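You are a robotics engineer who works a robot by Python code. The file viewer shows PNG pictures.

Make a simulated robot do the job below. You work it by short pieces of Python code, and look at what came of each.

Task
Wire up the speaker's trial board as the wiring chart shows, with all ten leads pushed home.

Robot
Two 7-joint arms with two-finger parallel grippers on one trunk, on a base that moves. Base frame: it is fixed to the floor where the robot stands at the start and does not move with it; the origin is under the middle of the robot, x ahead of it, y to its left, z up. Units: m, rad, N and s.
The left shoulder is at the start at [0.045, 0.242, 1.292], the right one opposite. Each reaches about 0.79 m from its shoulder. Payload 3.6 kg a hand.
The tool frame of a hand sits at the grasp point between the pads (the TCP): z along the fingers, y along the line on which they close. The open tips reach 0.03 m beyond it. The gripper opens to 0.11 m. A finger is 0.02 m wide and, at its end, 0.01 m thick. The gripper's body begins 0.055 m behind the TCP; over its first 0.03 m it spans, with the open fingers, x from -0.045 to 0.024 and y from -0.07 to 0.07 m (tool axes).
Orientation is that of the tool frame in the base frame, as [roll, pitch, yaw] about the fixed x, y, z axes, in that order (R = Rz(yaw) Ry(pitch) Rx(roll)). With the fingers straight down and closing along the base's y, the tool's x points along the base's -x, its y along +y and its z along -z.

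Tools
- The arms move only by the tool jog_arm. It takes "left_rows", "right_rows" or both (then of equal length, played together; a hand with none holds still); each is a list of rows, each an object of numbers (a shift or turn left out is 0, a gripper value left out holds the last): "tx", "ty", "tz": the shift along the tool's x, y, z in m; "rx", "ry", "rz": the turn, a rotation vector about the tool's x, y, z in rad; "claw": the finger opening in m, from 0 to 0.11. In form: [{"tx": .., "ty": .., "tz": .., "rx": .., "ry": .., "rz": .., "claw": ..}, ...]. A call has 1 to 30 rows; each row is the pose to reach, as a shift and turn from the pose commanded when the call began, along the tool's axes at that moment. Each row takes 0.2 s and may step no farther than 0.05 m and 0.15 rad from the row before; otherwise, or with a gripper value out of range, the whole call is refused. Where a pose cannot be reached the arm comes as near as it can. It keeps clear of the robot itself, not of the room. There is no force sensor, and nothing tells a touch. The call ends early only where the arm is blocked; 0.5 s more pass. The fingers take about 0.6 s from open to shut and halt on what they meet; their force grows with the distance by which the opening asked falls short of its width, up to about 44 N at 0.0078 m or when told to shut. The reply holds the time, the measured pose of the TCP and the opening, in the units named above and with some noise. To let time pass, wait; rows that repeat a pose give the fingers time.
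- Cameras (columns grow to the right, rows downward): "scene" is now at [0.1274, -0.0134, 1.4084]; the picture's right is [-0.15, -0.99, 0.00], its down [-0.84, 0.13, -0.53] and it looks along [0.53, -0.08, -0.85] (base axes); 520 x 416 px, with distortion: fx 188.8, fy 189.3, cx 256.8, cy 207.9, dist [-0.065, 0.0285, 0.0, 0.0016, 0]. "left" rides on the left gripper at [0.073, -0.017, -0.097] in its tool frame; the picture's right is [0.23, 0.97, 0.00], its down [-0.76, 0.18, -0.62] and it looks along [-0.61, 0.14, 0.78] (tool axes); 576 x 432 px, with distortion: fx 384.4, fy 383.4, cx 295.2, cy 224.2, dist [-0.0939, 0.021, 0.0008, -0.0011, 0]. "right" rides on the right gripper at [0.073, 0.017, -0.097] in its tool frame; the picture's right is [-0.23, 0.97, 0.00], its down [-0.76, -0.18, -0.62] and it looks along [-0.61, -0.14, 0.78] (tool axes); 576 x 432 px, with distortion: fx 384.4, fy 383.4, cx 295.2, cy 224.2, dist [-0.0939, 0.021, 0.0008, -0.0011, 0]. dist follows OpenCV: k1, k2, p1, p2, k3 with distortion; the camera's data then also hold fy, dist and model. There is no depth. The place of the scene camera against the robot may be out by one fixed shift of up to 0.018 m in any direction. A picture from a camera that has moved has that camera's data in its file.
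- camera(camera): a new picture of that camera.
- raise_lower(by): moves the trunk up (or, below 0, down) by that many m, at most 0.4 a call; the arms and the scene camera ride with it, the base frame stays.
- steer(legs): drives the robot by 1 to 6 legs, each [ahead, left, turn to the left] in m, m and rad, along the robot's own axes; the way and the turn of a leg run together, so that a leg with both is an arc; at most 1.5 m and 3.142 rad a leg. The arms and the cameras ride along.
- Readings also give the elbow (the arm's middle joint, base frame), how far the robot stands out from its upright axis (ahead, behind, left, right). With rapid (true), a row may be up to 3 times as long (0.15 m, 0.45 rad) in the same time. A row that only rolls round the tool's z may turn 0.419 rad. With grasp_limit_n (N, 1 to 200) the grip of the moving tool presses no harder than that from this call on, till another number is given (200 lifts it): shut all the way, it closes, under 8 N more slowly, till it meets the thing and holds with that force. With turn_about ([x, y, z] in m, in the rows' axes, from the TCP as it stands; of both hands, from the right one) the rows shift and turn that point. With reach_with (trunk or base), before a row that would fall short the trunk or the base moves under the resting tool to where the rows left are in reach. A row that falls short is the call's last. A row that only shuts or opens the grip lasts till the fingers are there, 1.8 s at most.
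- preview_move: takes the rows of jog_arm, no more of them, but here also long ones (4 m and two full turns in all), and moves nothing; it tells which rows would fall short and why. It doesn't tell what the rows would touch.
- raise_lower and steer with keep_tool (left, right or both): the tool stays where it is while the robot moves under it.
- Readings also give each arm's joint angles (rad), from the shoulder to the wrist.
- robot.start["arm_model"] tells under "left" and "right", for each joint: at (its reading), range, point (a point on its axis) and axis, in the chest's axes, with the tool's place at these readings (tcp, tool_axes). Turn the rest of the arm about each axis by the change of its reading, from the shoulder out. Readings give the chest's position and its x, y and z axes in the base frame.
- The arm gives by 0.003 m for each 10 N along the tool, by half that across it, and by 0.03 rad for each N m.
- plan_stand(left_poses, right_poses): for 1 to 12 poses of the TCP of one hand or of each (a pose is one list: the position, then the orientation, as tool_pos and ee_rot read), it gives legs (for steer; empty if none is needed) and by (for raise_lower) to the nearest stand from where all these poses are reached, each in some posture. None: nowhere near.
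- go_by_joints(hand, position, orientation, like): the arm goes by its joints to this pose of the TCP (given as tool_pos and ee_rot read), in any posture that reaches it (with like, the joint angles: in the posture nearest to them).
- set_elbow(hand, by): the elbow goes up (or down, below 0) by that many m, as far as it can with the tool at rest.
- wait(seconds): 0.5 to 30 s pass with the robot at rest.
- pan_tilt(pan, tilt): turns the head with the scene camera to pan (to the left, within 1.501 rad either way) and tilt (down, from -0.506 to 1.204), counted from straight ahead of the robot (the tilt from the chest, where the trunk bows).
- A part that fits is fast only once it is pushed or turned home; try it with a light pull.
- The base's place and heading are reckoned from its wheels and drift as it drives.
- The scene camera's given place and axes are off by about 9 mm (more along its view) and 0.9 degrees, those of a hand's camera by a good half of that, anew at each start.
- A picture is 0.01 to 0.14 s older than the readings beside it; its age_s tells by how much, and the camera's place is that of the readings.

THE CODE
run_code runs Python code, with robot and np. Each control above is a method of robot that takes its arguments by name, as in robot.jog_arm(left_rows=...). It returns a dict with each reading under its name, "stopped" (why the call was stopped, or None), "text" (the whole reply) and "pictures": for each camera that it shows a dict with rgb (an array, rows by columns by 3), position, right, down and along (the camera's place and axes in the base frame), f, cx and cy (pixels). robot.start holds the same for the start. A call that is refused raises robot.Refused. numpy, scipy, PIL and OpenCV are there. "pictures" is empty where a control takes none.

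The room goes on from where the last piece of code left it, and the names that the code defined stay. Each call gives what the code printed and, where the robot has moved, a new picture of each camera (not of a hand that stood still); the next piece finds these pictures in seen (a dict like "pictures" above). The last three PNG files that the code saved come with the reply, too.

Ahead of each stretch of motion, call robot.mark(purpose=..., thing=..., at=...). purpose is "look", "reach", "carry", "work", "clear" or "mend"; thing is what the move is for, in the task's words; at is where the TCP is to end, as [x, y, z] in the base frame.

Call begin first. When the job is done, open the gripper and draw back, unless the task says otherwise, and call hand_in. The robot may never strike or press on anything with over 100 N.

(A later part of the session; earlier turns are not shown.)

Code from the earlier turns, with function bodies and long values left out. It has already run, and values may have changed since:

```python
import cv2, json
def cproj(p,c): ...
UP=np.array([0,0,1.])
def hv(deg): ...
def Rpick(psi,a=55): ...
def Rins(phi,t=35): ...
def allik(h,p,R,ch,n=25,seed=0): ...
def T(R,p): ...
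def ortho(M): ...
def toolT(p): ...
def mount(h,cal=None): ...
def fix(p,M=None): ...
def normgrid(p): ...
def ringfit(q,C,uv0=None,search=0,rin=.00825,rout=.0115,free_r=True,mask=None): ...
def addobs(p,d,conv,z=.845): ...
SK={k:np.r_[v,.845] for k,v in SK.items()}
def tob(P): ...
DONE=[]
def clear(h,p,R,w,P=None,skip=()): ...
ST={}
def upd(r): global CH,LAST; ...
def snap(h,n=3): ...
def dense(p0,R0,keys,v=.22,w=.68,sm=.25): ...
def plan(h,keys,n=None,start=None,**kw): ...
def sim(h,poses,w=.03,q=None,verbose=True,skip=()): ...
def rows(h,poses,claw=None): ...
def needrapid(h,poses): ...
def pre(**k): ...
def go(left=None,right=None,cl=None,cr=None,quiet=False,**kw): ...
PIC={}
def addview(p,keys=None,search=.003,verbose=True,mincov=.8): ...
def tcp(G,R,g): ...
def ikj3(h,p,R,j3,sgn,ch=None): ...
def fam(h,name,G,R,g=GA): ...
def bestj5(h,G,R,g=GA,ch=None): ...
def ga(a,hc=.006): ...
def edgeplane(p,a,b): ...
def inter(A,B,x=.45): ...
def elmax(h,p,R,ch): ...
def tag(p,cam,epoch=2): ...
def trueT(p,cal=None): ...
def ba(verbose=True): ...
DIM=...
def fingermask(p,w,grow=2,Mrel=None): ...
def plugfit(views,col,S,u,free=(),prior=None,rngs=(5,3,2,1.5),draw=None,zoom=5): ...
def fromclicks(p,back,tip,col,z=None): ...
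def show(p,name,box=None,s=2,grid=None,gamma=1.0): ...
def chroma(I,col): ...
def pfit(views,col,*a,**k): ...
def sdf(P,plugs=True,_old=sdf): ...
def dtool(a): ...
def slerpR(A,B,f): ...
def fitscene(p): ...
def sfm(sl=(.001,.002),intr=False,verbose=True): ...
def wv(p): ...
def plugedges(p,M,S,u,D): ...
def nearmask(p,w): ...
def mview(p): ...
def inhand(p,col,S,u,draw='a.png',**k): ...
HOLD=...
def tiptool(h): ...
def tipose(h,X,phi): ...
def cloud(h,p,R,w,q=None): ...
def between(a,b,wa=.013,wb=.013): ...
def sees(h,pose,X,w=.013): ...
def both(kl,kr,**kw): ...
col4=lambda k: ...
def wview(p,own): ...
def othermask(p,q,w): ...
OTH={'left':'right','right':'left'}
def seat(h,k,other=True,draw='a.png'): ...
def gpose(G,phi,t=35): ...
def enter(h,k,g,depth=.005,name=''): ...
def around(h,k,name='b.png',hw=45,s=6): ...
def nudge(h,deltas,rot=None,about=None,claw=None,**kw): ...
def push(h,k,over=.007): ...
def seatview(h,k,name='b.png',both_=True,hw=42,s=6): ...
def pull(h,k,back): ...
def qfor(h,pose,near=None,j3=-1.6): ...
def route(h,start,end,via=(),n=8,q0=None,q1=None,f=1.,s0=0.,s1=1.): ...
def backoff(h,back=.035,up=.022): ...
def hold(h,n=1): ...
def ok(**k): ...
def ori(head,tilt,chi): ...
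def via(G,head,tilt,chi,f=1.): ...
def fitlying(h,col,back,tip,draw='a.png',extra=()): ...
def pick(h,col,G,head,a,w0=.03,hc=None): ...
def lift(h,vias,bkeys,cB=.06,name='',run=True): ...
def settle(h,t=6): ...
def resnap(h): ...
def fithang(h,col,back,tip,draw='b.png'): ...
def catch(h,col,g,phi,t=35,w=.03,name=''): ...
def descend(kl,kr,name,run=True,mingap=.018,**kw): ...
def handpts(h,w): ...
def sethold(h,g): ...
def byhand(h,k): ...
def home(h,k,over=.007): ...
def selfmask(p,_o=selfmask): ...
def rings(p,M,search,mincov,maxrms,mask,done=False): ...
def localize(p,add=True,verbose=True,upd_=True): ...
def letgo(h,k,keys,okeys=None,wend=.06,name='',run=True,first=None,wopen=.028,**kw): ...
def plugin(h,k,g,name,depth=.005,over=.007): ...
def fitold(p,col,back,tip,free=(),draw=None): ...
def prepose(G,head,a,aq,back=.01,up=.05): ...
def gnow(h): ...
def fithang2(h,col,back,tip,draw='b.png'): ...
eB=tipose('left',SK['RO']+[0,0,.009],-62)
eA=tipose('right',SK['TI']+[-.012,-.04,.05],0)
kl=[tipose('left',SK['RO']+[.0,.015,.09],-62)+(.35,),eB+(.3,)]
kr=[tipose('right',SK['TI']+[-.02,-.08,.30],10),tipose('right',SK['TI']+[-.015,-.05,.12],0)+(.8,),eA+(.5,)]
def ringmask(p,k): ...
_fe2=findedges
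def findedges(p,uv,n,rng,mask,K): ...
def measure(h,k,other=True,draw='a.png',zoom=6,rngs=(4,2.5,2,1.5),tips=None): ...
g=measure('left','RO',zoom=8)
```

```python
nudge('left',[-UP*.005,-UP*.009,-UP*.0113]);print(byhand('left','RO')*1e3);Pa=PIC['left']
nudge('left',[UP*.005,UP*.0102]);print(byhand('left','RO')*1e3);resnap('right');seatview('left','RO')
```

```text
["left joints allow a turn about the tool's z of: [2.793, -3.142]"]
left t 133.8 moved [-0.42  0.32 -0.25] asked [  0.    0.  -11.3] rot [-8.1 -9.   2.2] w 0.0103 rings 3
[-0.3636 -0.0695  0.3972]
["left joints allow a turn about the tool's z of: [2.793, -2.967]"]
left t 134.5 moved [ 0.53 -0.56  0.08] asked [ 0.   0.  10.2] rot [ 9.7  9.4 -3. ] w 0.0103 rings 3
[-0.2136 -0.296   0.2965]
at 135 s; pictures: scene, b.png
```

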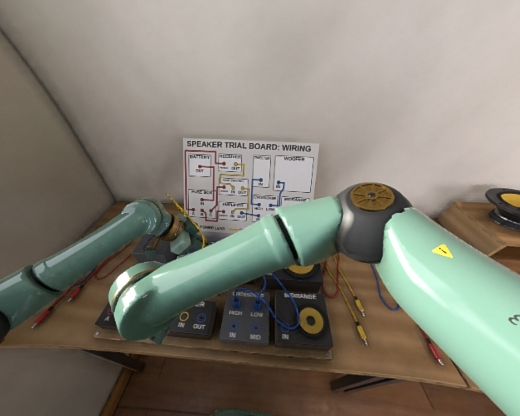

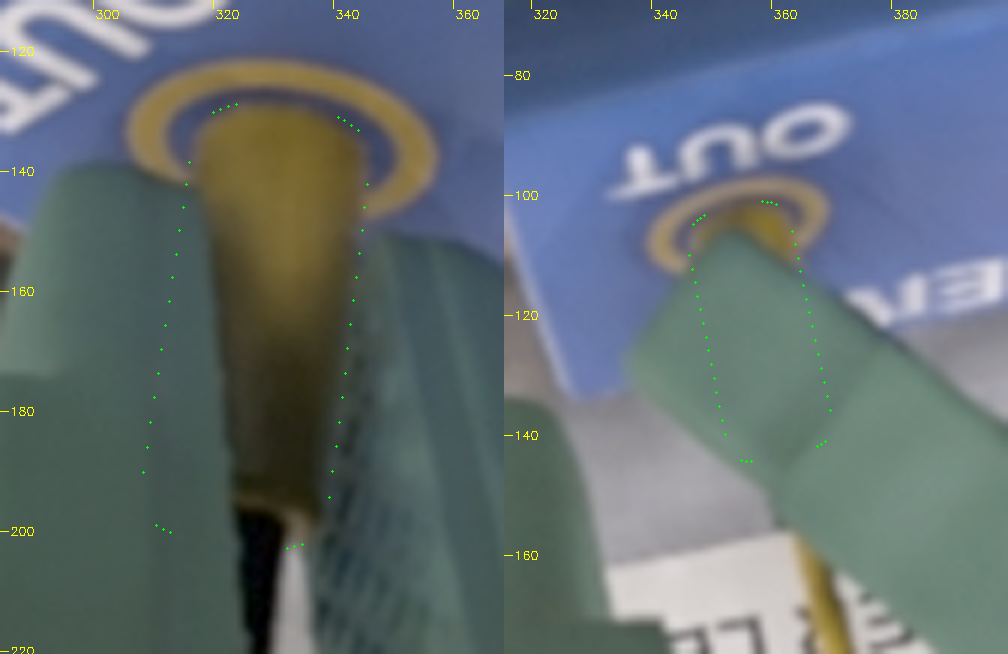

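```python
S9=snap('scene');show(S9,'s.png',(120,160,260,300),8,10,.7);show(PIC['right'],'a.png',(280,80,576,300),4,20,.7);
```

```text
at 135 s; pictures: s.png, a.png
```

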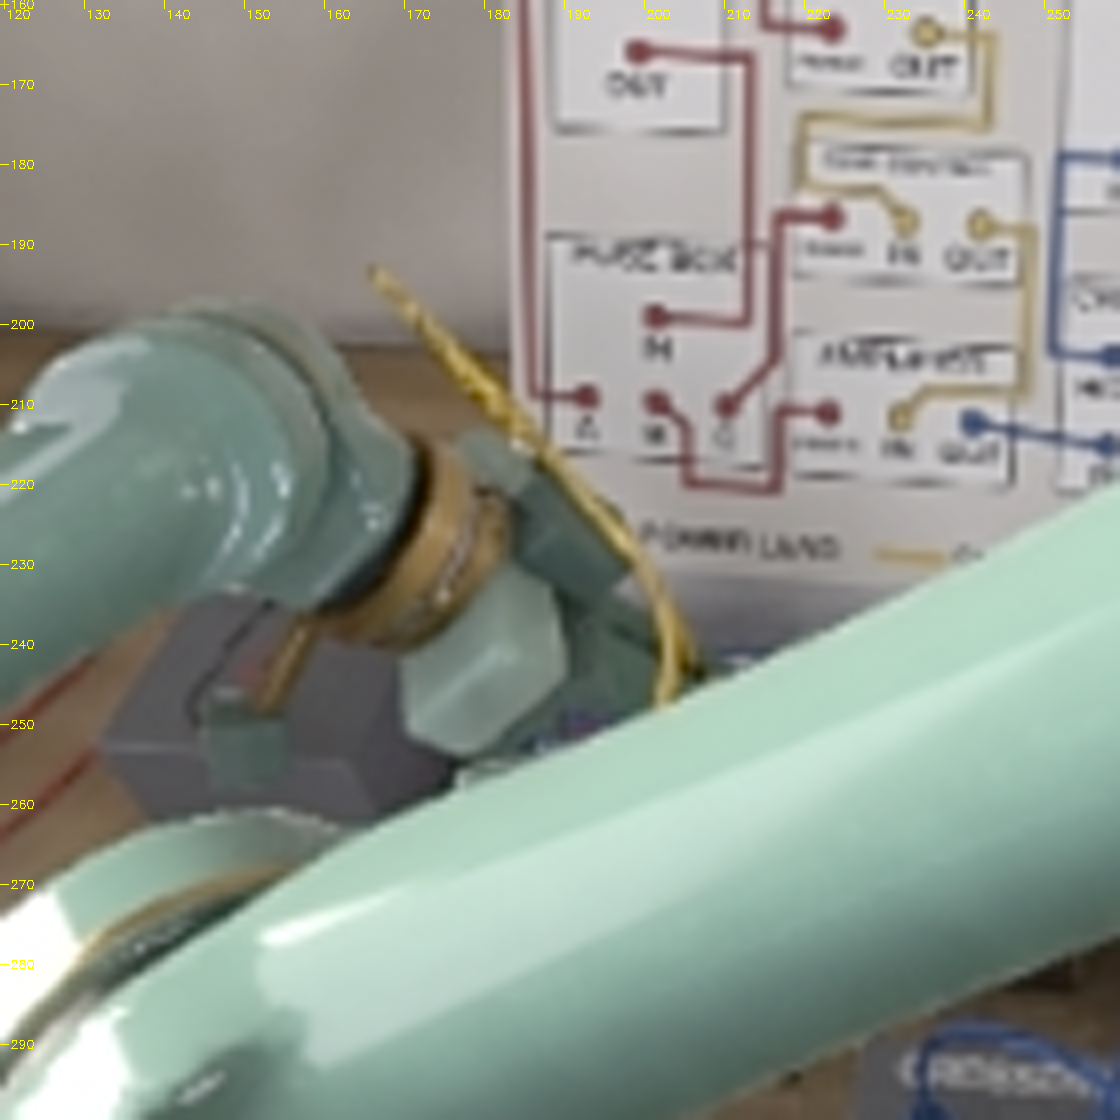

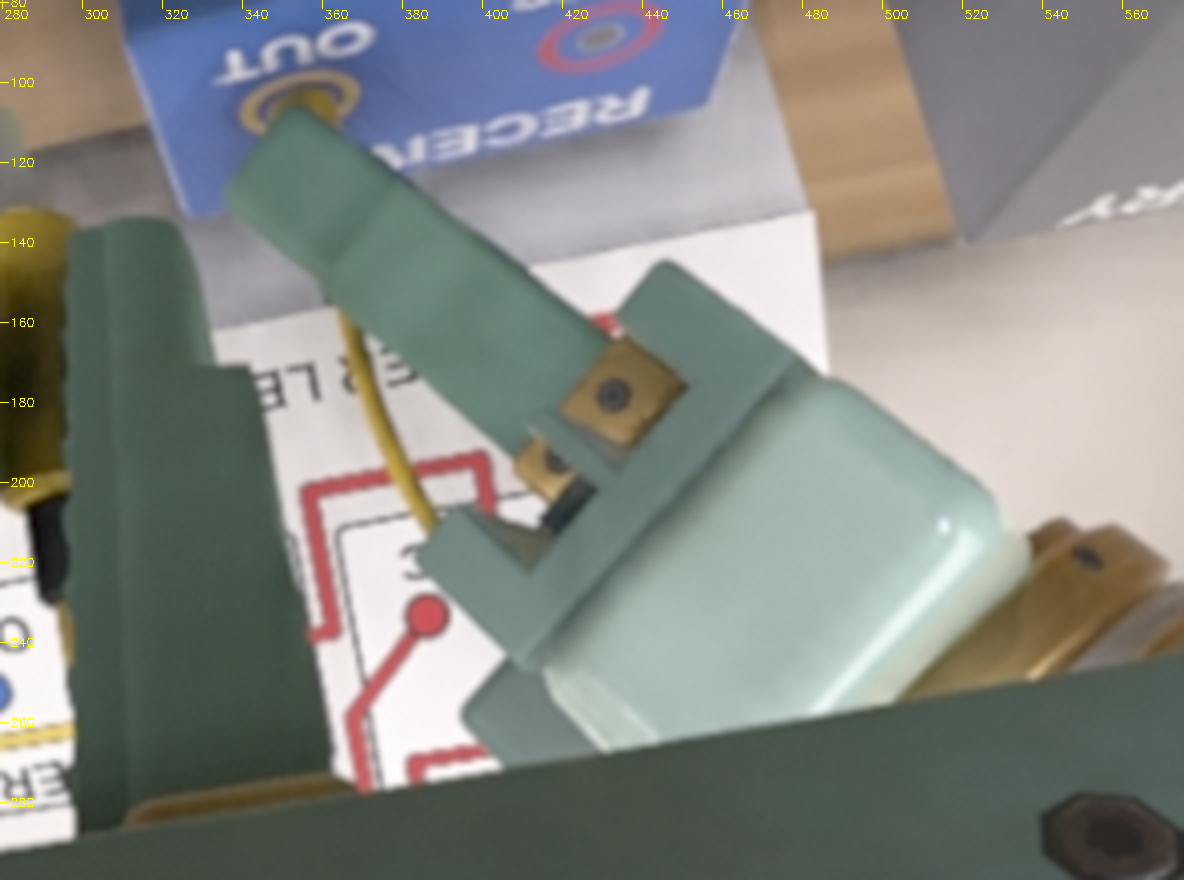

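```python
lookA=gpose([.515,.035,.95],-80);eB=tipose('right',SK['TI']+[0,0,.008],14)
print(sees('left',lookA,col4('TI'),.06))
if letgo('left','RO',[backoff('left'),lookA],[eB],name='yellow plug to tone control IN; left hand lets go of receiver OUT'):
    g=measure('right','TI',zoom=8)
```

```text
[([292, 107], 'ok'), ([290, 121], 'ok'), ([282, 166], 'ok'), ([275, 205], 'ok')]
right n 11 err 0.0000 dq 0.10 margin 0.03 q [ 1.59 -0.37 -1.94  1.49  1.25 -1.64  2.35] el [ 0.45 -0.38  1.14] {'finger': (0.0302, 'T', 10), 'body': (0.0553, 'plugCH', 10), 'cam': (0.0573, 'A', 10), 'wrist': (0.1015, 'A', 10), 'arm': (0.1262, 'A', 10)}
left n 11 err 0.0002 dq 0.13 margin 0.55 q [ 0.53  1.34 -0.46  1.97  2.28 -1.47 -0.57] el [0.23 0.26 1.12] {'finger': (0.0093, 'R', 0), 'body': (0.0373, 'B', 1), 'cam': (0.0248, 'B', 0), 'wrist': (0.0615, 'B', 0), 'arm': (0.0438, 'sill', 10)}
hands min gap (0.034, 0) max grip distance 0.139
left t 137.4 p [0.5114 0.0483 0.967 ] err mm [-1.4  0.9 -1.1] rot mrad [ 0.5 -5.   1. ] w 0.0604 q [ 0.52  1.35 -0.46  1.97  2.27 -1.45 -0.58] el [0.22 0.26 1.13] rd [-0.2 -0.5  0.8]
right t 137.4 p [ 0.5068 -0.0874  0.8996] err mm [ 0.2 -0.  -1. ] rot mrad [ 1.8 -2.1 -3.6] w 0.0104 q [ 1.51 -0.34 -1.88  1.49  1.21 -1.72  2.32] el [ 0.45 -0.39  1.12] rd [-1.5 -1.  -0.1]
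["left joints allow a turn about the tool's z of: [3.316, -3.665]", "right joints allow a turn about the tool's z of: [1.047, -5.411]"]
left loc ['BO', 'AP', 'AI', 'AO', 'TP', 'TI', 'RP', 'RO', 'CI'] [ 0.3 -0.8  0.8  3.3  0.9 -0.8] px [0.2  0.07 0.07 0.1  0.28 0.08 0.16 0.06 0.09]
right loc ['TP', 'TI', 'TO', 'RP', 'TW'] [-0.2  0.1  0.7  0.3  0.2  0.1] px [0.04 0.07 0.03 0.14 0.16]
right TI tip off mm [0.02 0.53 7.62] tilt deg [-0.  0.] in hand [ 5.1  0.5 40.3] 40.2 -0.1 res [(27, 0.52), (13, 0.29)] sd [0.21 0.08 0.09]
at 138 s; pictures: scene, right, left, a.png
```

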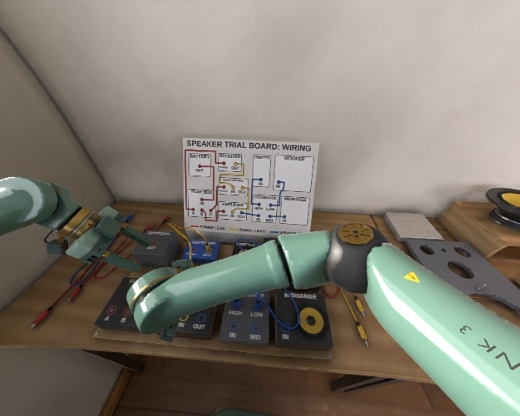

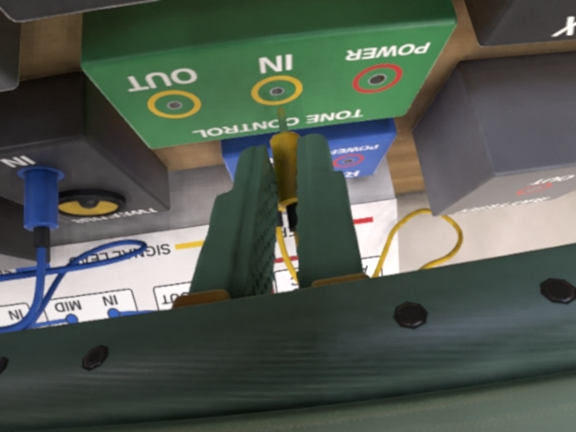

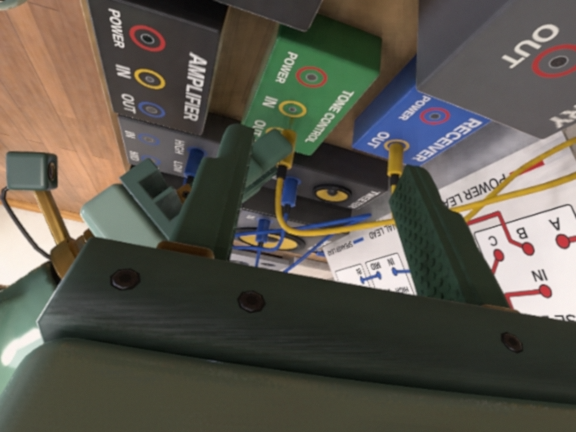

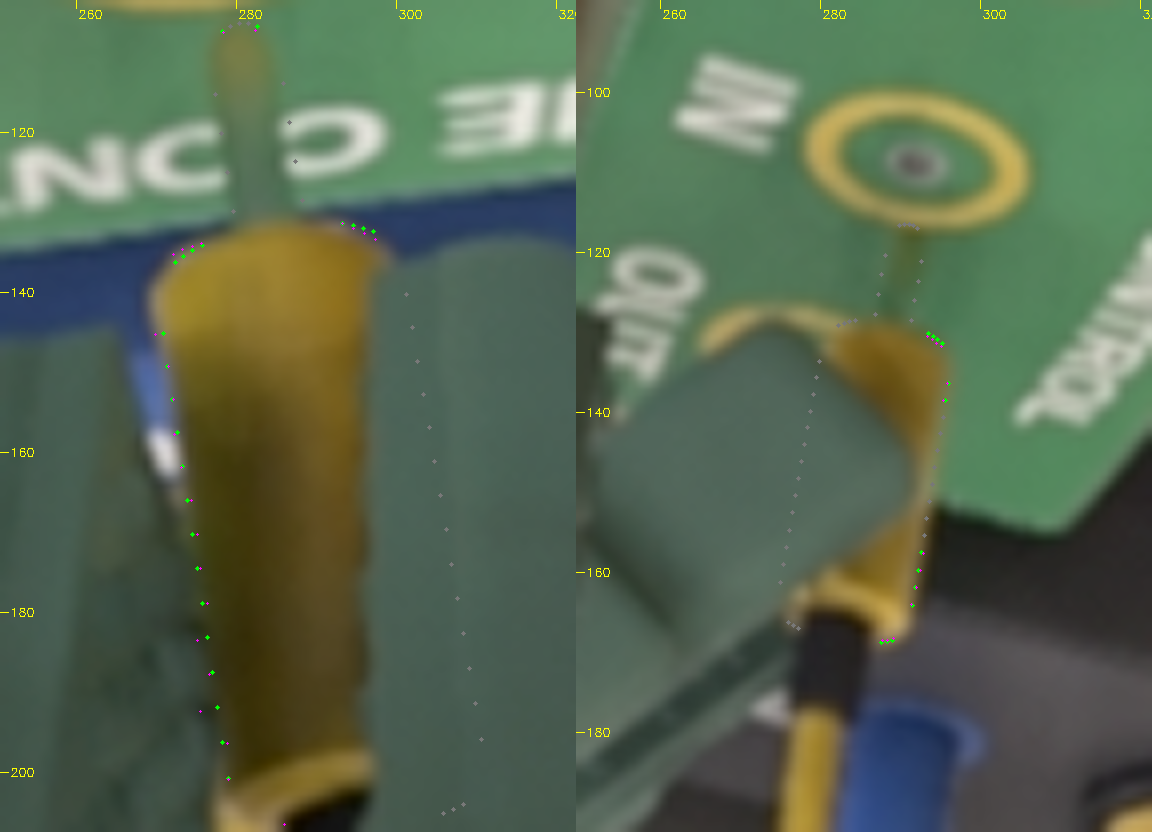

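```python
Z0={'b':0,'y':.0004,'r':0}
def home(h,k,over=.007):
    z0=Z0[HOLD[h]['col']];push(h,k,over);z=byhand(h,k)[2]-z0
    if abs(z)<.00045 or PIC[h]['nr']==0: pull(h,k,over+z0+(z if PIC[h]['nr'] else 0)+.0013)
    else: print('NOT HOME?')
    resnap(OTH[h]);seatview(h,k)
plugin('right','TI',g,'yellow plug into tone control IN',depth=.004)
```

```text
["right joints allow a turn about the tool's z of: [1.047, -5.411]"]
right t 139.0 moved [ -0.48  -0.34 -10.68] asked [ -0.02  -0.53 -11.62] rot [-0.8  1.3  0.4] w 0.0104 rings 5
tip by hand [-0.53  0.18 -3.09]
depth -3.1 slip 0.8
["right joints allow a turn about the tool's z of: [1.222, -5.236]"]
right t 140.0 moved [ -0.16   0.06 -11.09] asked [  0.     0.   -17.91] rot [  6.5 -18.9  -0.3] w 0.0104 rings 2
shoulder by hand [-0.05  0.45  0.28]
["right joints allow a turn about the tool's z of: [1.047, -5.236]"]
right t 140.5 moved [0.79 0.1  0.42] asked [0.   0.   8.58] rot [-3.5 18.3  1.9] w 0.0104 rings 3
shoulder by hand [0.14 0.48 0.27]
at 141 s; pictures: scene, right, b.png
```

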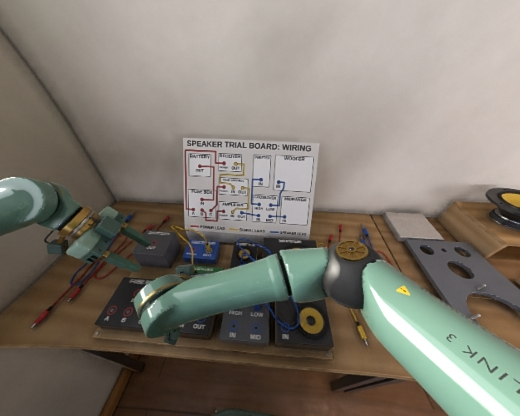

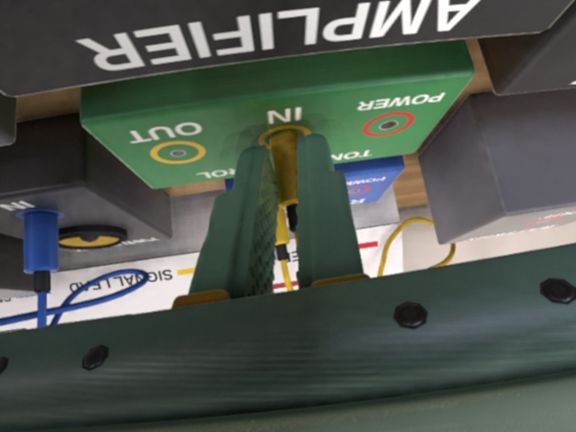

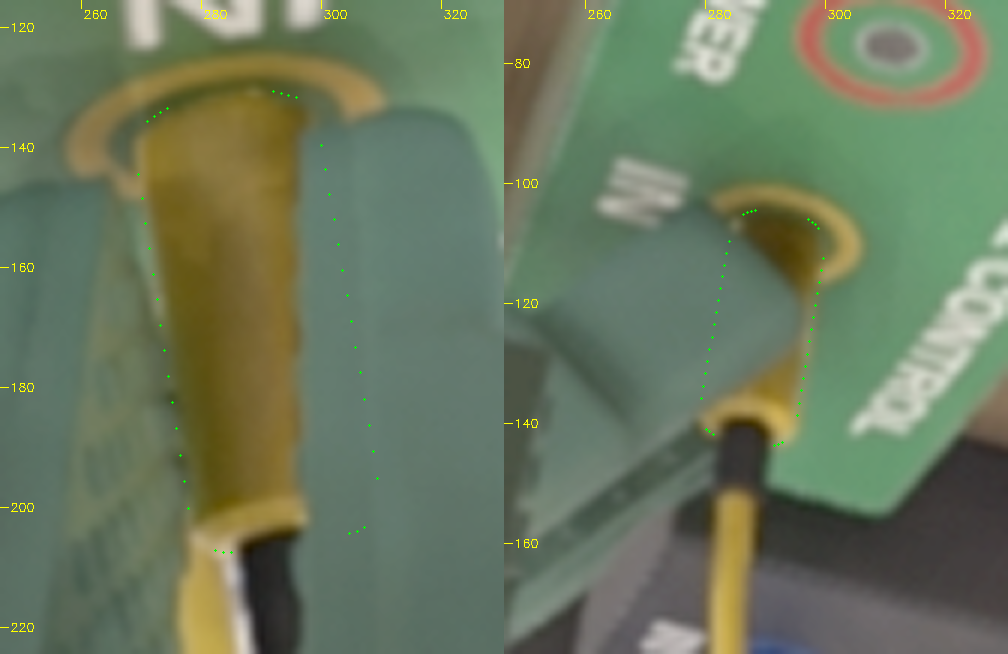

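```python
G=np.array([.752,.3025,.807]);Rq=Rpick(12,50);preA=(tcp(G-.02*hv(12)+[0,0,.055],Rq,ga(55)),Rq)
kl=[via([.54,.10,.985],-60,22,85),via([.65,.24,.96],5,40,35),preA+(.7,)]
a=plan('left',kl,w=.72,v=.22);q=sim('left',a,w=.05);sim('left',plan('left',[(tcp(G,Rpick(12),ga(55)),Rpick(12))],start=a[-1]),q=q,skip=('table',))
wB=gpose(np.array([.50,-.20,1.03])-.09*hv(75),75)
kr=[backoff('right'),via([.485,-.12,.99],25,28,-155),wB]
b=hold('right')+plan('right',kr,v=.16,sm=.2);sim('right',b,w=.04,skip=('plugTI',));between(a,b,.05,.04)
n=max(len(a),len(b));pad=lambda x:x+[x[-1]]*(n-len(x))
if ok(left=pad(a),right=pad(b)):
    DONE.append('TI');HOLD['right']=None
    robot.mark(purpose='reach',thing='blue speaker lead (crossover MID to midrange IN)',at=tcp(G,Rpick(12),ga(55)).tolist())
    go(left=a,right=b,cl=np.linspace(.06,.03,len(a)),cr=[.028]*5+list(np.linspace(.028,.06,len(b)-5)))
    for h in PIC: localize(PIC[h])
    S9=snap('scene');show(S9,'s.png',(100,190,370,350),5,10,.7)
```

```text
left n 21 err 0.0001 dq 0.18 margin 0.17 q [ 0.67  0.9  -0.36  1.12  1.07 -0.79 -2.83] el [0.29 0.2  1.03] {'finger': (0.0558, 'table', 20), 'body': (0.0626, 'wall', 20), 'cam': (0.0693, 'sill', 12), 'wrist': (0.0816, 'wall', 20), 'arm': (0.0415, 'sill', 4)}
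left n 7 err 0.0002 dq 0.23 margin 0.02 q [ 0.87  0.89 -0.86  0.82  1.21 -0.32 -2.98] el [0.32 0.19 1.04] {'finger': (0.0813, 'wall', 6), 'body': (0.0597, 'wall', 6), 'cam': (0.0681, 'wall', 6), 'wrist': (0.0795, 'wall', 6), 'arm': (0.0803, 'B', 6)}
right n 17 err 0.0001 dq 0.23 margin 0.08 q [ 1.39  0.62 -1.17  2.3   1.78 -1.56  0.77] el [ 0.43 -0.68  1.11] {'finger': (0.0084, 'T', 0), 'body': (0.0409, 'plugCH', 0), 'cam': (0.0355, 'A', 0), 'wrist': (0.0796, 'A', 0), 'arm': (0.1012, 'plugCH', 0)}
hands min gap (0.049, 0) max grip distance 0.660
left t 145.0 p [0.7196 0.2943 0.8826] err mm [ 1.8 -0.9 -0.2] rot mrad [-9.2  4.  -1.8] w 0.0304 q [ 0.67  0.9  -0.37  1.12  1.08 -0.79 -2.83] el [0.3  0.2  1.03] rd [-2.3 -0.9  0.1]
right t 145.0 p [ 0.4745 -0.2988  1.0494] err mm [1.  0.3 1.4] rot mrad [-1.3  1.9 -3.3] w 0.0604 q [ 1.4   0.62 -1.19  2.3   1.78 -1.56  0.78] el [ 0.43 -0.68  1.12] rd [-2.  -0.4 -0.8]
["left joints allow a turn about the tool's z of: [0.175, -6.283]", "right joints allow a turn about the tool's z of: [2.269, -3.84]"]
left loc [] [0. 0. 0. 0. 0. 0.] px []
right loc ['FB', 'FC', 'AP', 'AI', 'AO', 'TP', 'TI', 'TO', 'RP', 'RO'] [-0.5 -0.9 -0.4 -2.3 -0.3 -0.1] px [0.02 0.04 0.04 0.03 0.05 0.04 0.41 0.07 0.11 0.17]
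at 145 s; pictures: scene, right, left, s.png
```

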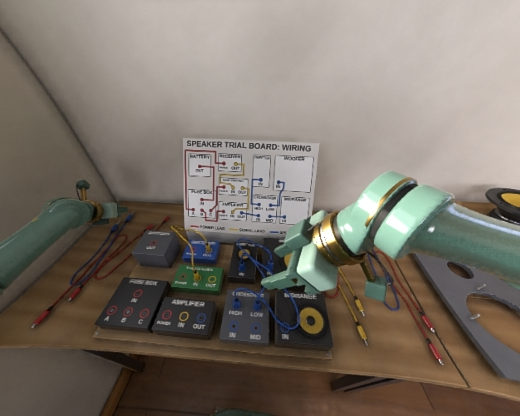

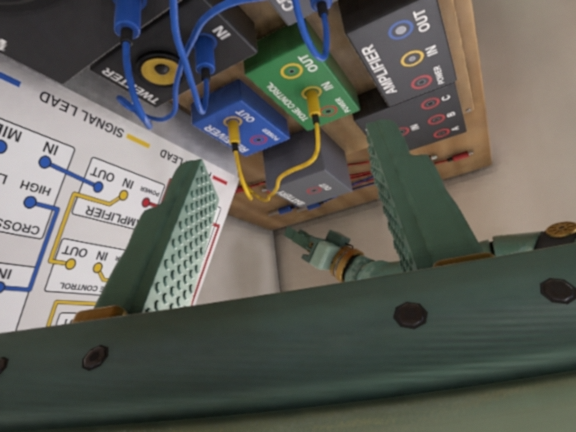

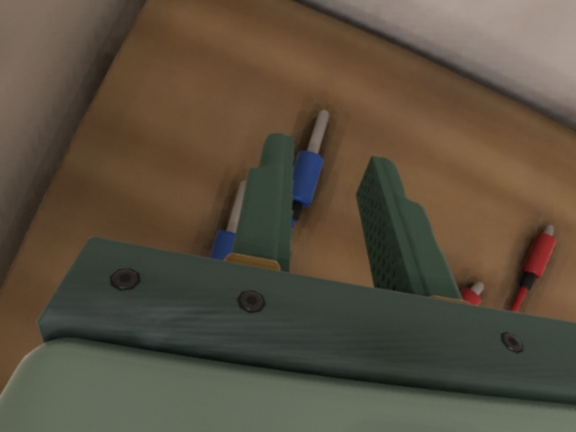

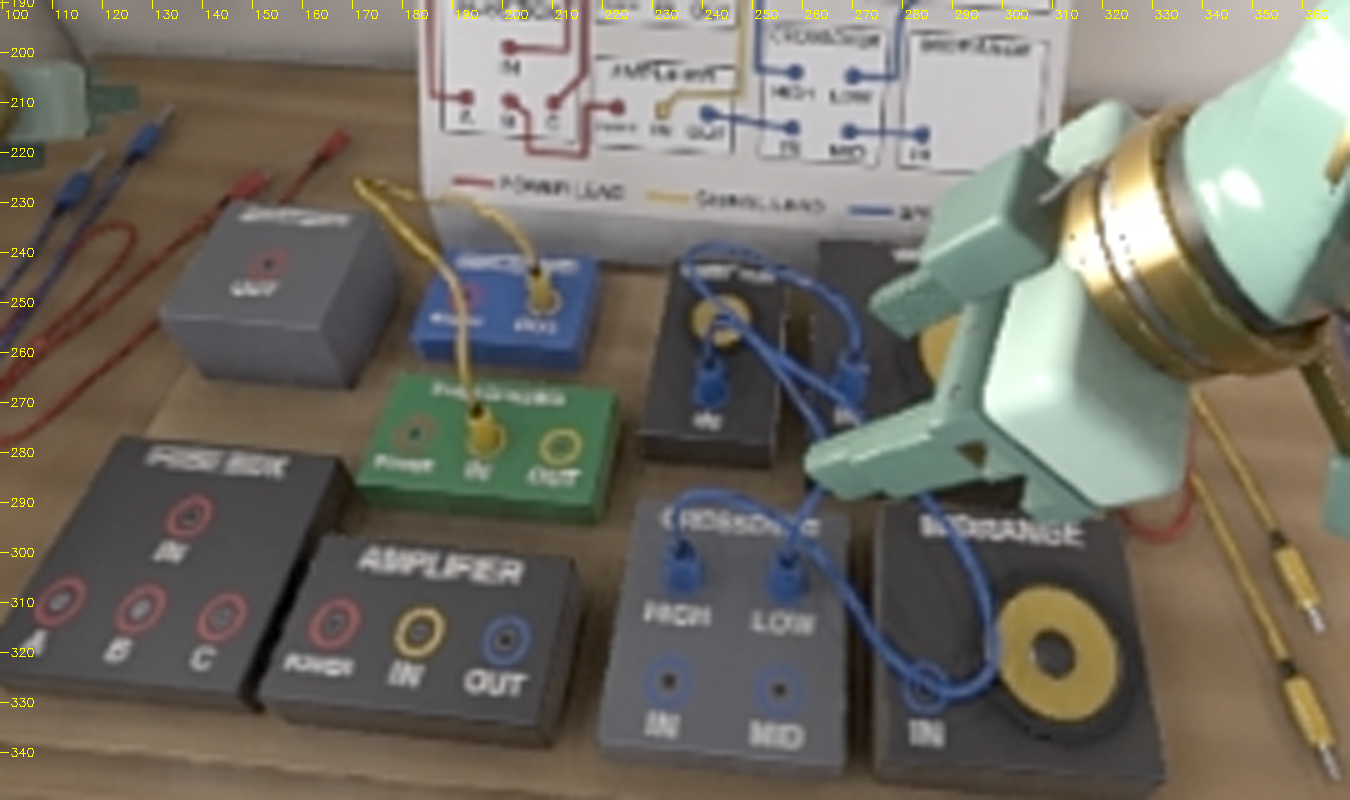

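```python
g=fitlying('left','b',(301,203),(325,111),draw='b.png')
o=PIC['left']['M'][:3,3];S=o+(g['S']-o)*(.8075-o[2])/(g['S'][2]-o[2]);G=S-.0195*hv(g['head']);print(G)
if abs(g['S'][2]-.8075)<.005: pick('left','b',G,14,55)
```

```text
S [0.7667 0.3015 0.8091] head 5.2 uz 0.003 [(52, 0.16)] [0.35 0.09 0.74]
[0.7479 0.2996 0.8075]
left n 7 err 0.0001 dq 0.10 margin 0.02 q [ 0.7   0.78 -0.41  0.89  0.97 -0.49 -2.98] el [0.31 0.17 1.01] {'finger': (0.0846, 'wall', 4), 'body': (0.063, 'wall', 0), 'cam': (0.0689, 'wall', 0), 'wrist': (0.0789, 'B', 6), 'arm': (0.069, 'B', 6)}
left t 147.2 p [0.731  0.2955 0.8254] err mm [-0.9 -0.1 -1.1] rot mrad [ 2.2 -1.5 -1.8] w 0.0132 q [ 0.74  0.85 -0.6   0.9   0.98 -0.42 -2.85] el [0.31 0.18 1.02] rd [-1.3 -0.5  0.3]
["left joints allow a turn about the tool's z of: [3.142, -6.283]"]
{'S': array([ 0.0063, -0.0003,  0.039 ]), 'u': array([0.5943, 0.0041, 0.8043]), 'D': {}, 'sd': array([0.28, 0.15, 0.64]), 'res': [(52, 0.27)], 'tip': array([ 0.0242, -0.0002,  0.0631]), 'ang': 36.5}
planned [0.0051 0.     0.0404]
at 147 s; pictures: scene, left, b.png, a.png
```

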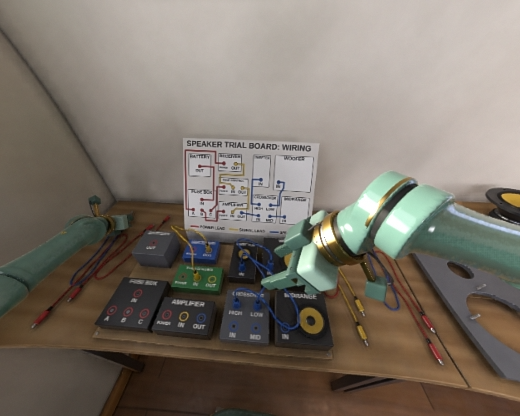

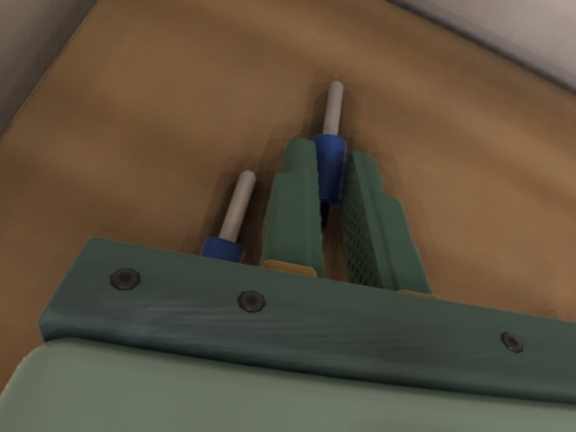

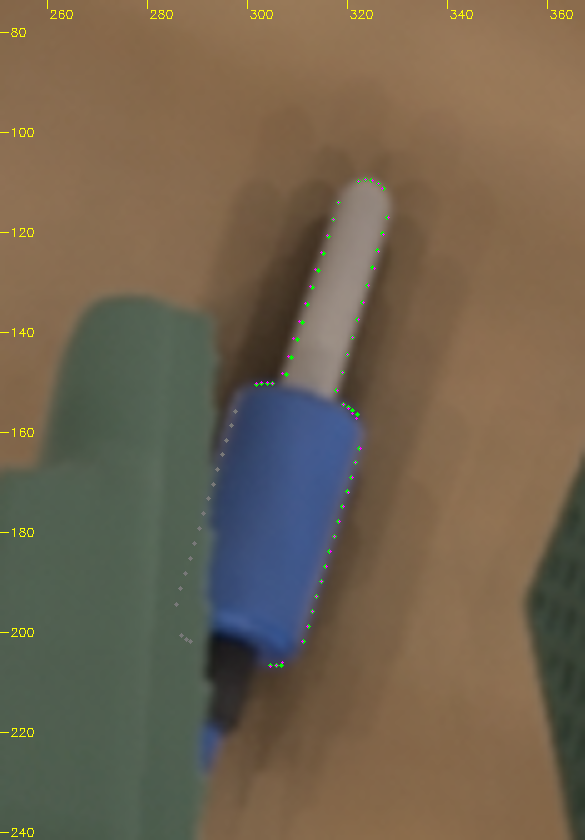

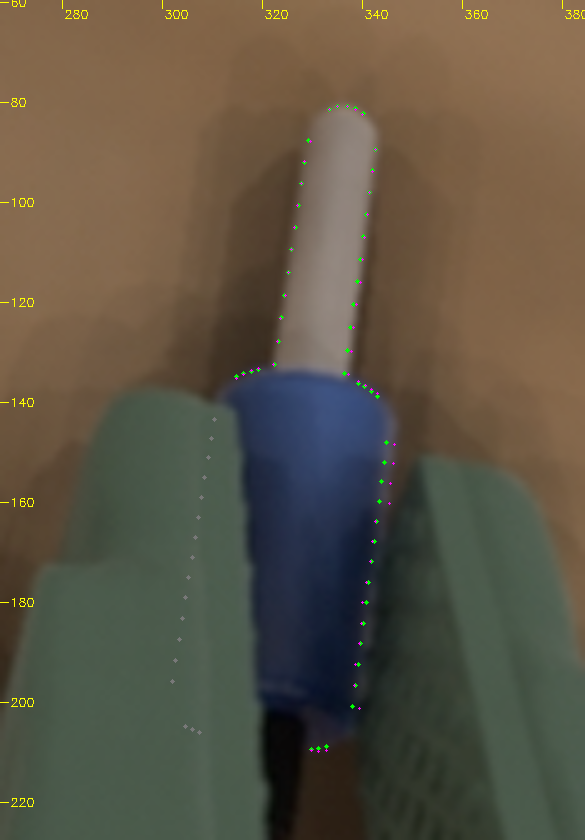

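```python
p0,R0=ST['left']['p'],ST['left']['R']
vias=[(p0+[0,0,.025],R0,.6),via([.68,.28,.93],14,42,28),via([.59,.21,1.08],10,22,105),via([.54,.20,1.22],-10,36,150),via([.52,.19,1.40],-15,43,160,.8)]
a=plan('left',vias,w=.7,v=.2);sim('left',a,w=.013,skip=('table',))
if ok(left=a):
    robot.mark(purpose='carry',thing='blue speaker lead (crossover MID to midrange IN)',at=a[-1][0].tolist());go(left=a)
    S9=snap('scene',1);show(S9,'s.png',(0,100,260,350),5,10,.7)
```

```text
left n 31 err 0.0002 dq 0.19 margin 0.02 q [ 2.27  1.15 -0.87  1.39  2.84 -2.83  1.23] el [0.28 0.24 1.28] {'finger': (0.088, 'back', 0), 'body': (0.0648, 'wall', 0), 'cam': (0.0405, 'sill', 10), 'wrist': (0.0789, 'B', 0), 'arm': (0.0324, 'sill', 21)}
Traceback (most recent call last):
  File "code84", line 5, in <module>
    if ok(left=a):
       ~~^^^^^^^^
  File "code52", line 22, in ok
    t=robot.preview_move(**{h+'_rows':rows(h,ps) for h,ps in k.items()})['text']
      ~~~~~~~~~~~~~~~~~~^^^^^^^^^^^^^^^^^^^^^^^^^^^^^^^^^^^^^^^^^^^^^^^^
Refused: the rows must be a list of 1 to 30 entries
at 147 s; pictures: none, as the robot has not moved
```

```python
vias=[(p0+[0,0,.025],R0,.6),via([.68,.28,.93],14,42,28),via([.59,.21,1.08],10,24,105),via([.545,.20,1.22],-10,42,150),via([.53,.19,1.41],-15,52,160,.8)]
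a=plan('left',vias,w=.74,v=.22);a=plan('left',vias,n=min(30,len(a)),w=.74,v=.22);sim('left',a,w=.013,skip=('table',))
if ok(left=a):
    robot.mark(purpose='carry',thing='blue speaker lead (crossover MID to midrange IN)',at=a[-1][0].tolist());go(left=a)
    S9=snap('scene',1);show(S9,'s.png',(0,100,260,350),5,10,.7)
```

```text
left n 30 err 0.0002 dq 0.25 margin 0.14 q [ 2.07  1.15 -0.58  1.46  2.59 -2.62  1.06] el [0.29 0.24 1.26] {'finger': (0.088, 'back', 0), 'body': (0.0648, 'wall', 0), 'cam': (0.0415, 'sill', 10), 'wrist': (0.0789, 'B', 0), 'arm': (0.0304, 'sill', 19)}
left t 153.6 p [0.5102 0.1942 1.4209] err mm [-3.1 -0.3 -2.6] rot mrad [ 3.6 -1.9  5.6] w 0.0132 q [ 2.14  1.2  -0.71  1.48  2.55 -2.5   0.97] el [0.28 0.25 1.27] rd [0.9 1.5 0.8]
["left joints allow a turn about the tool's z of: [4.189, -2.269]"]
at 155 s; pictures: scene, left, s.png
```

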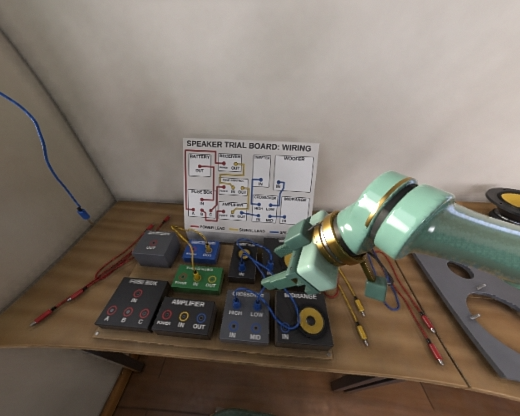

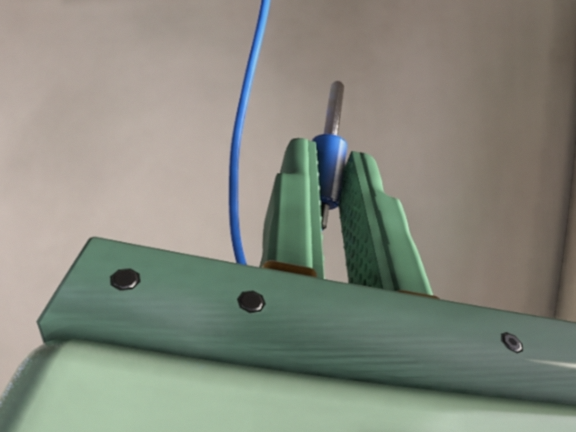

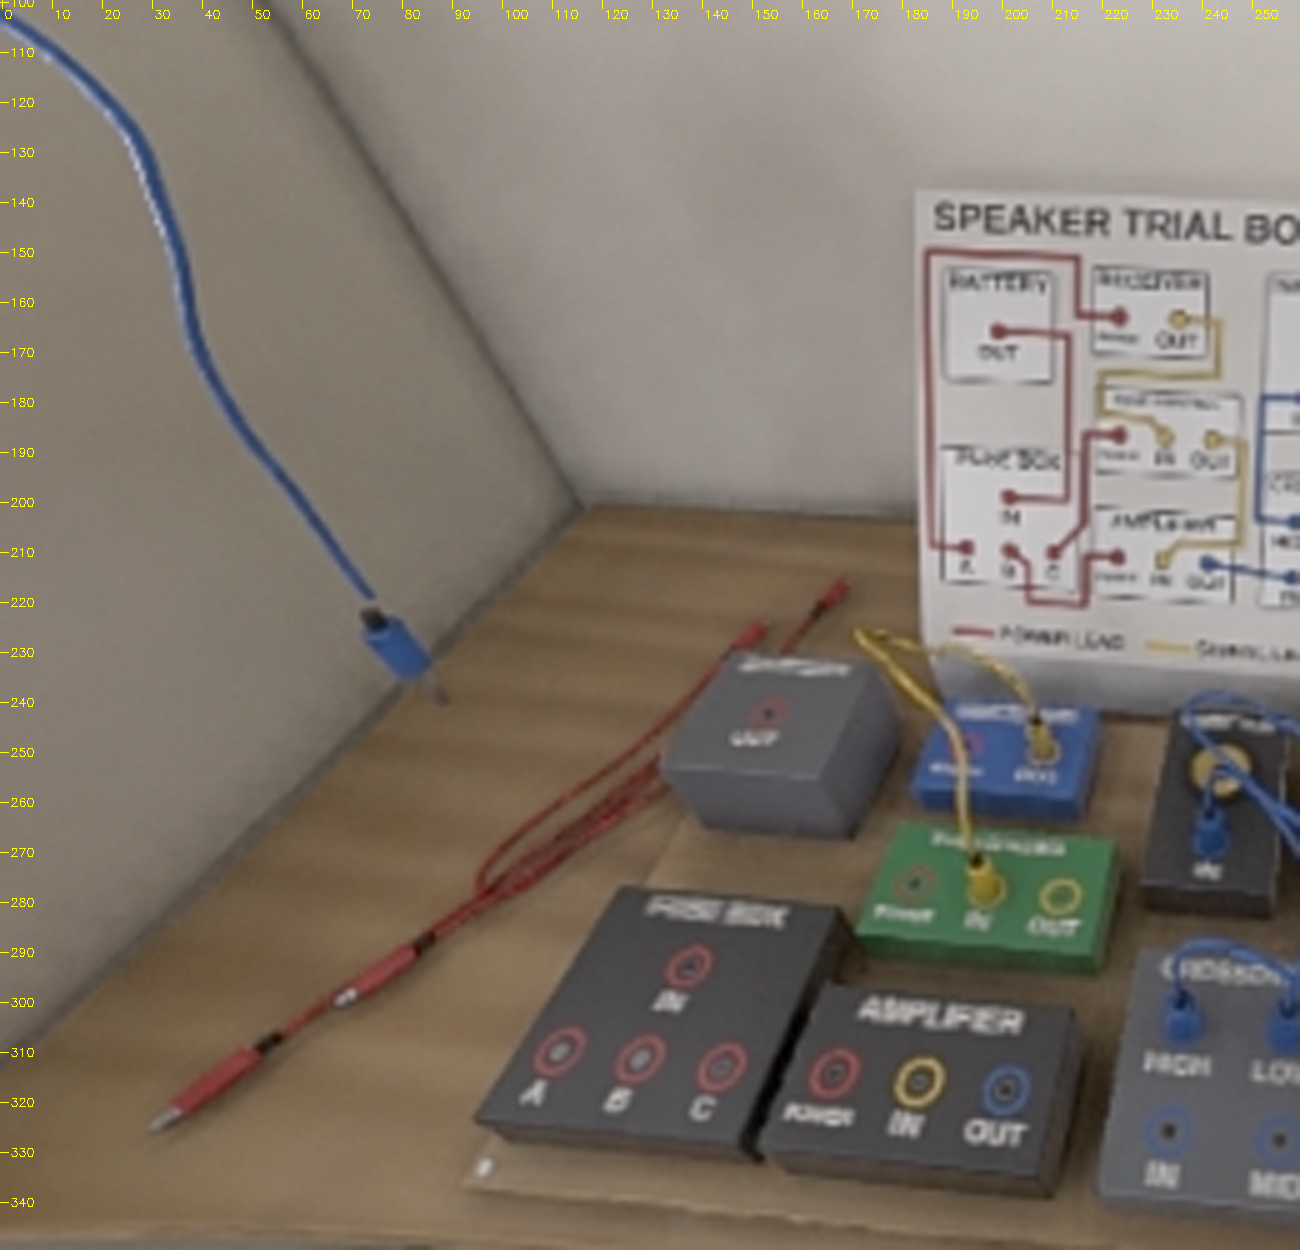

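```python
a=plan('left',[via([.48,-.14,1.425],-25,46,155)],v=.128);sim('left',a,w=.013)
if ok(left=a):
    robot.mark(purpose='carry',thing='blue speaker lead (crossover MID to midrange IN)',at=a[-1][0].tolist());go(left=a);settle('right',5)
```

```text
left n 18 err 0.0001 dq 0.07 margin 0.17 q [ 2.45  0.67 -1.02  1.79  2.66 -2.29  1.72] el [0.35 0.14 1.38] {'finger': (0.1852, 'wall', 0), 'body': (0.1332, 'wall', 0), 'cam': (0.1849, 'wall', 0), 'wrist': (0.1222, 'wall', 0), 'arm': (0.062, 'sill', 0)}
left t 162.4 p [ 0.4641 -0.1351  1.4418] err mm [-1.6 -1.8  1.5] rot mrad [-1.1 -3.4  0.8] w 0.0131 q [ 2.47  0.68 -1.04  1.79  2.65 -2.27  1.7 ] el [0.35 0.14 1.38] rd [ 0.5 -0.2  0.1]
["left joints allow a turn about the tool's z of: [5.061, -1.745]"]
right loc ['FB', 'FC', 'AP', 'AI', 'AO', 'TP', 'TI', 'TO', 'RP', 'RO'] [-0.4 -1.  -0.5 -2.  -0.2 -0.1] px [0.01 0.02 0.01 0.01 0.01 0.19 0.48 0.06 0.15 0.19]
at 169 s; pictures: scene, left, b.png
```

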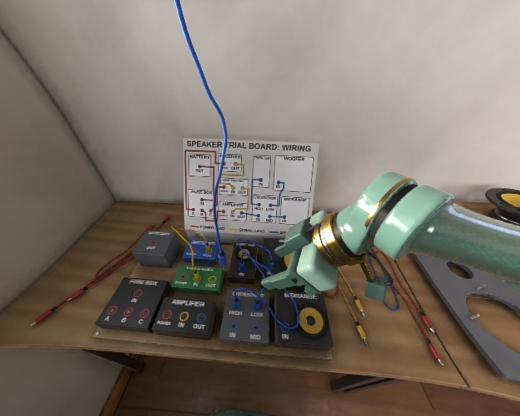

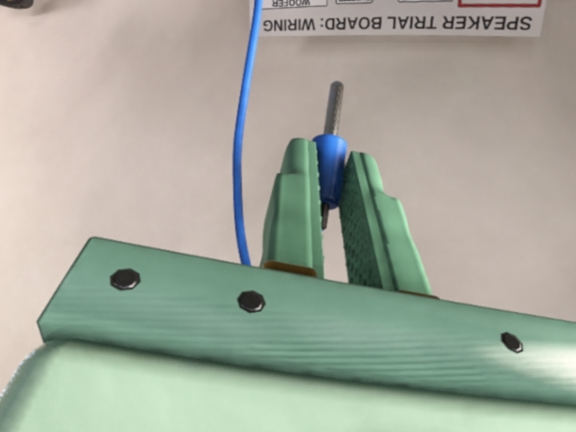

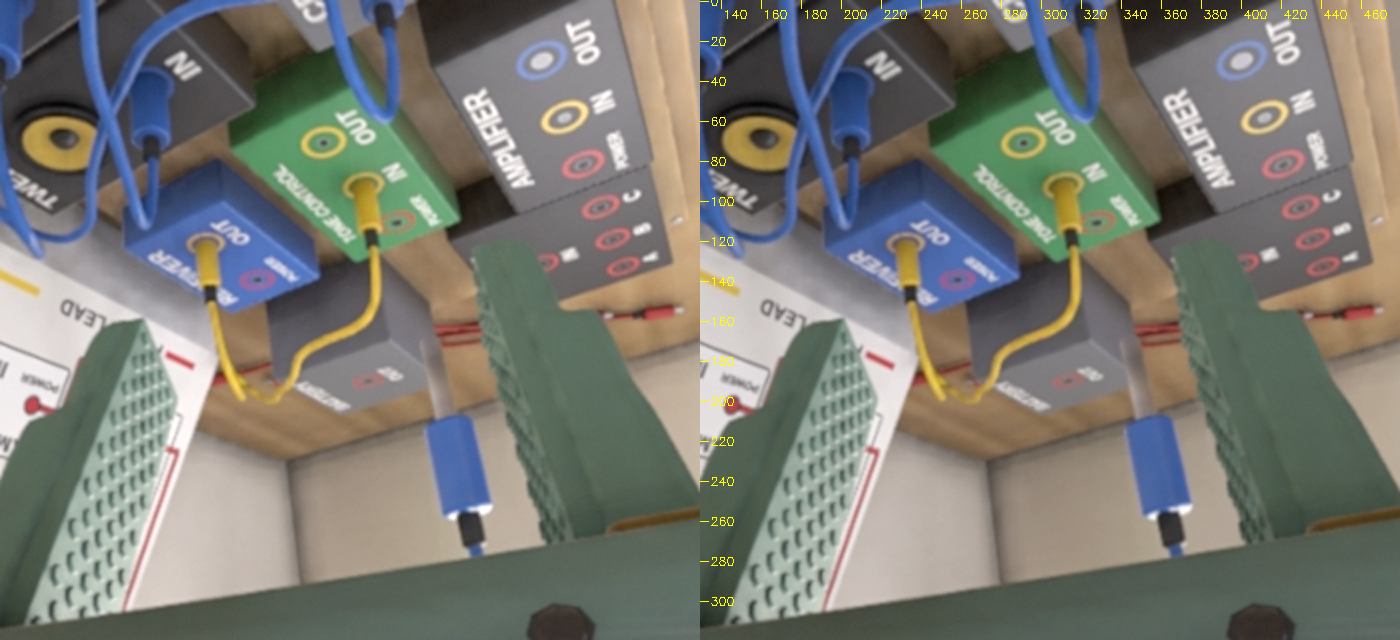

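```python
g=fithang2('right','b',(363,254),(344.5,168))
if g['res'][0][1]<.7:
    catch('right','b',g,78,name='hanging plug of the blue speaker lead')
    resnap('left');gA=inhand(PIC['left'],'b',HOLD['left']['S'],HOLD['left']['u'],draw=None)
    S9=snap('scene');show(S9,'s.png',(220,270,340,350),10,10,.7)
```

```text
hang S [ 0.4814 -0.1864  1.0169] u [-0.0117 -0.1919 -0.9813] [(60, 0.18)] [0.38 1.52 0.42]
scene 14 [ 8.3 -4.9  0.5  0.5  9.1 -8.2] 0.028404216856841913
slide -0.004999999999999987 0.99
hang S [ 0.4805 -0.1894  1.0186] u [ 0.0152 -0.0632 -0.9979] [(59, 0.27), (44, 0.25)] [0.09 0.28 0.13]
right n 9 err 0.0001 dq 0.07 margin 0.21 q [ 1.49  0.27 -1.28  2.06  1.74 -1.6   0.85] el [ 0.47 -0.58  1.13] {'finger': (0.1203, 'plugWO', 1), 'body': (0.178, 'plugWO', 4), 'cam': (0.202, 'plugCL', 8), 'wrist': (0.2248, 'plugWO', 8), 'arm': (0.2358, 'O', 8)}
right t 171.1 p [ 0.4759 -0.2004  1.0561] err mm [-1.5 -0.5  0.6] rot mrad [2.8 0.9 3.2] w 0.013 q [ 1.49  0.27 -1.28  2.06  1.73 -1.61  0.85] el [ 0.47 -0.58  1.13] rd [-0.9  0.4 -0.5]
["right joints allow a turn about the tool's z of: [2.094, -3.84]"]
expected [ 0.011  -0.0013  0.0371] [ 0.5945 -0.0121  0.804 ]
{'S': array([ 0.0103, -0.0001,  0.0383]), 'u': array([0.5443, 0.0004, 0.8389]), 'D': {}, 'sd': array([0.2 , 0.09, 0.46]), 'res': [(49, 0.33)], 'tip': array([ 0.0267, -0.0001,  0.0635]), 'ang': 33.0}
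{'S': array([0.0058, 0.0003, 0.0398]), 'u': array([ 0.6049, -0.0042,  0.7963]), 'D': {}, 'sd': array([0.23, 0.13, 0.53]), 'res': [(52, 0.22)], 'tip': array([0.024 , 0.0002, 0.0637]), 'ang': 37.2}
at 171 s; pictures: scene, right, b.png, a.png, s.png
```

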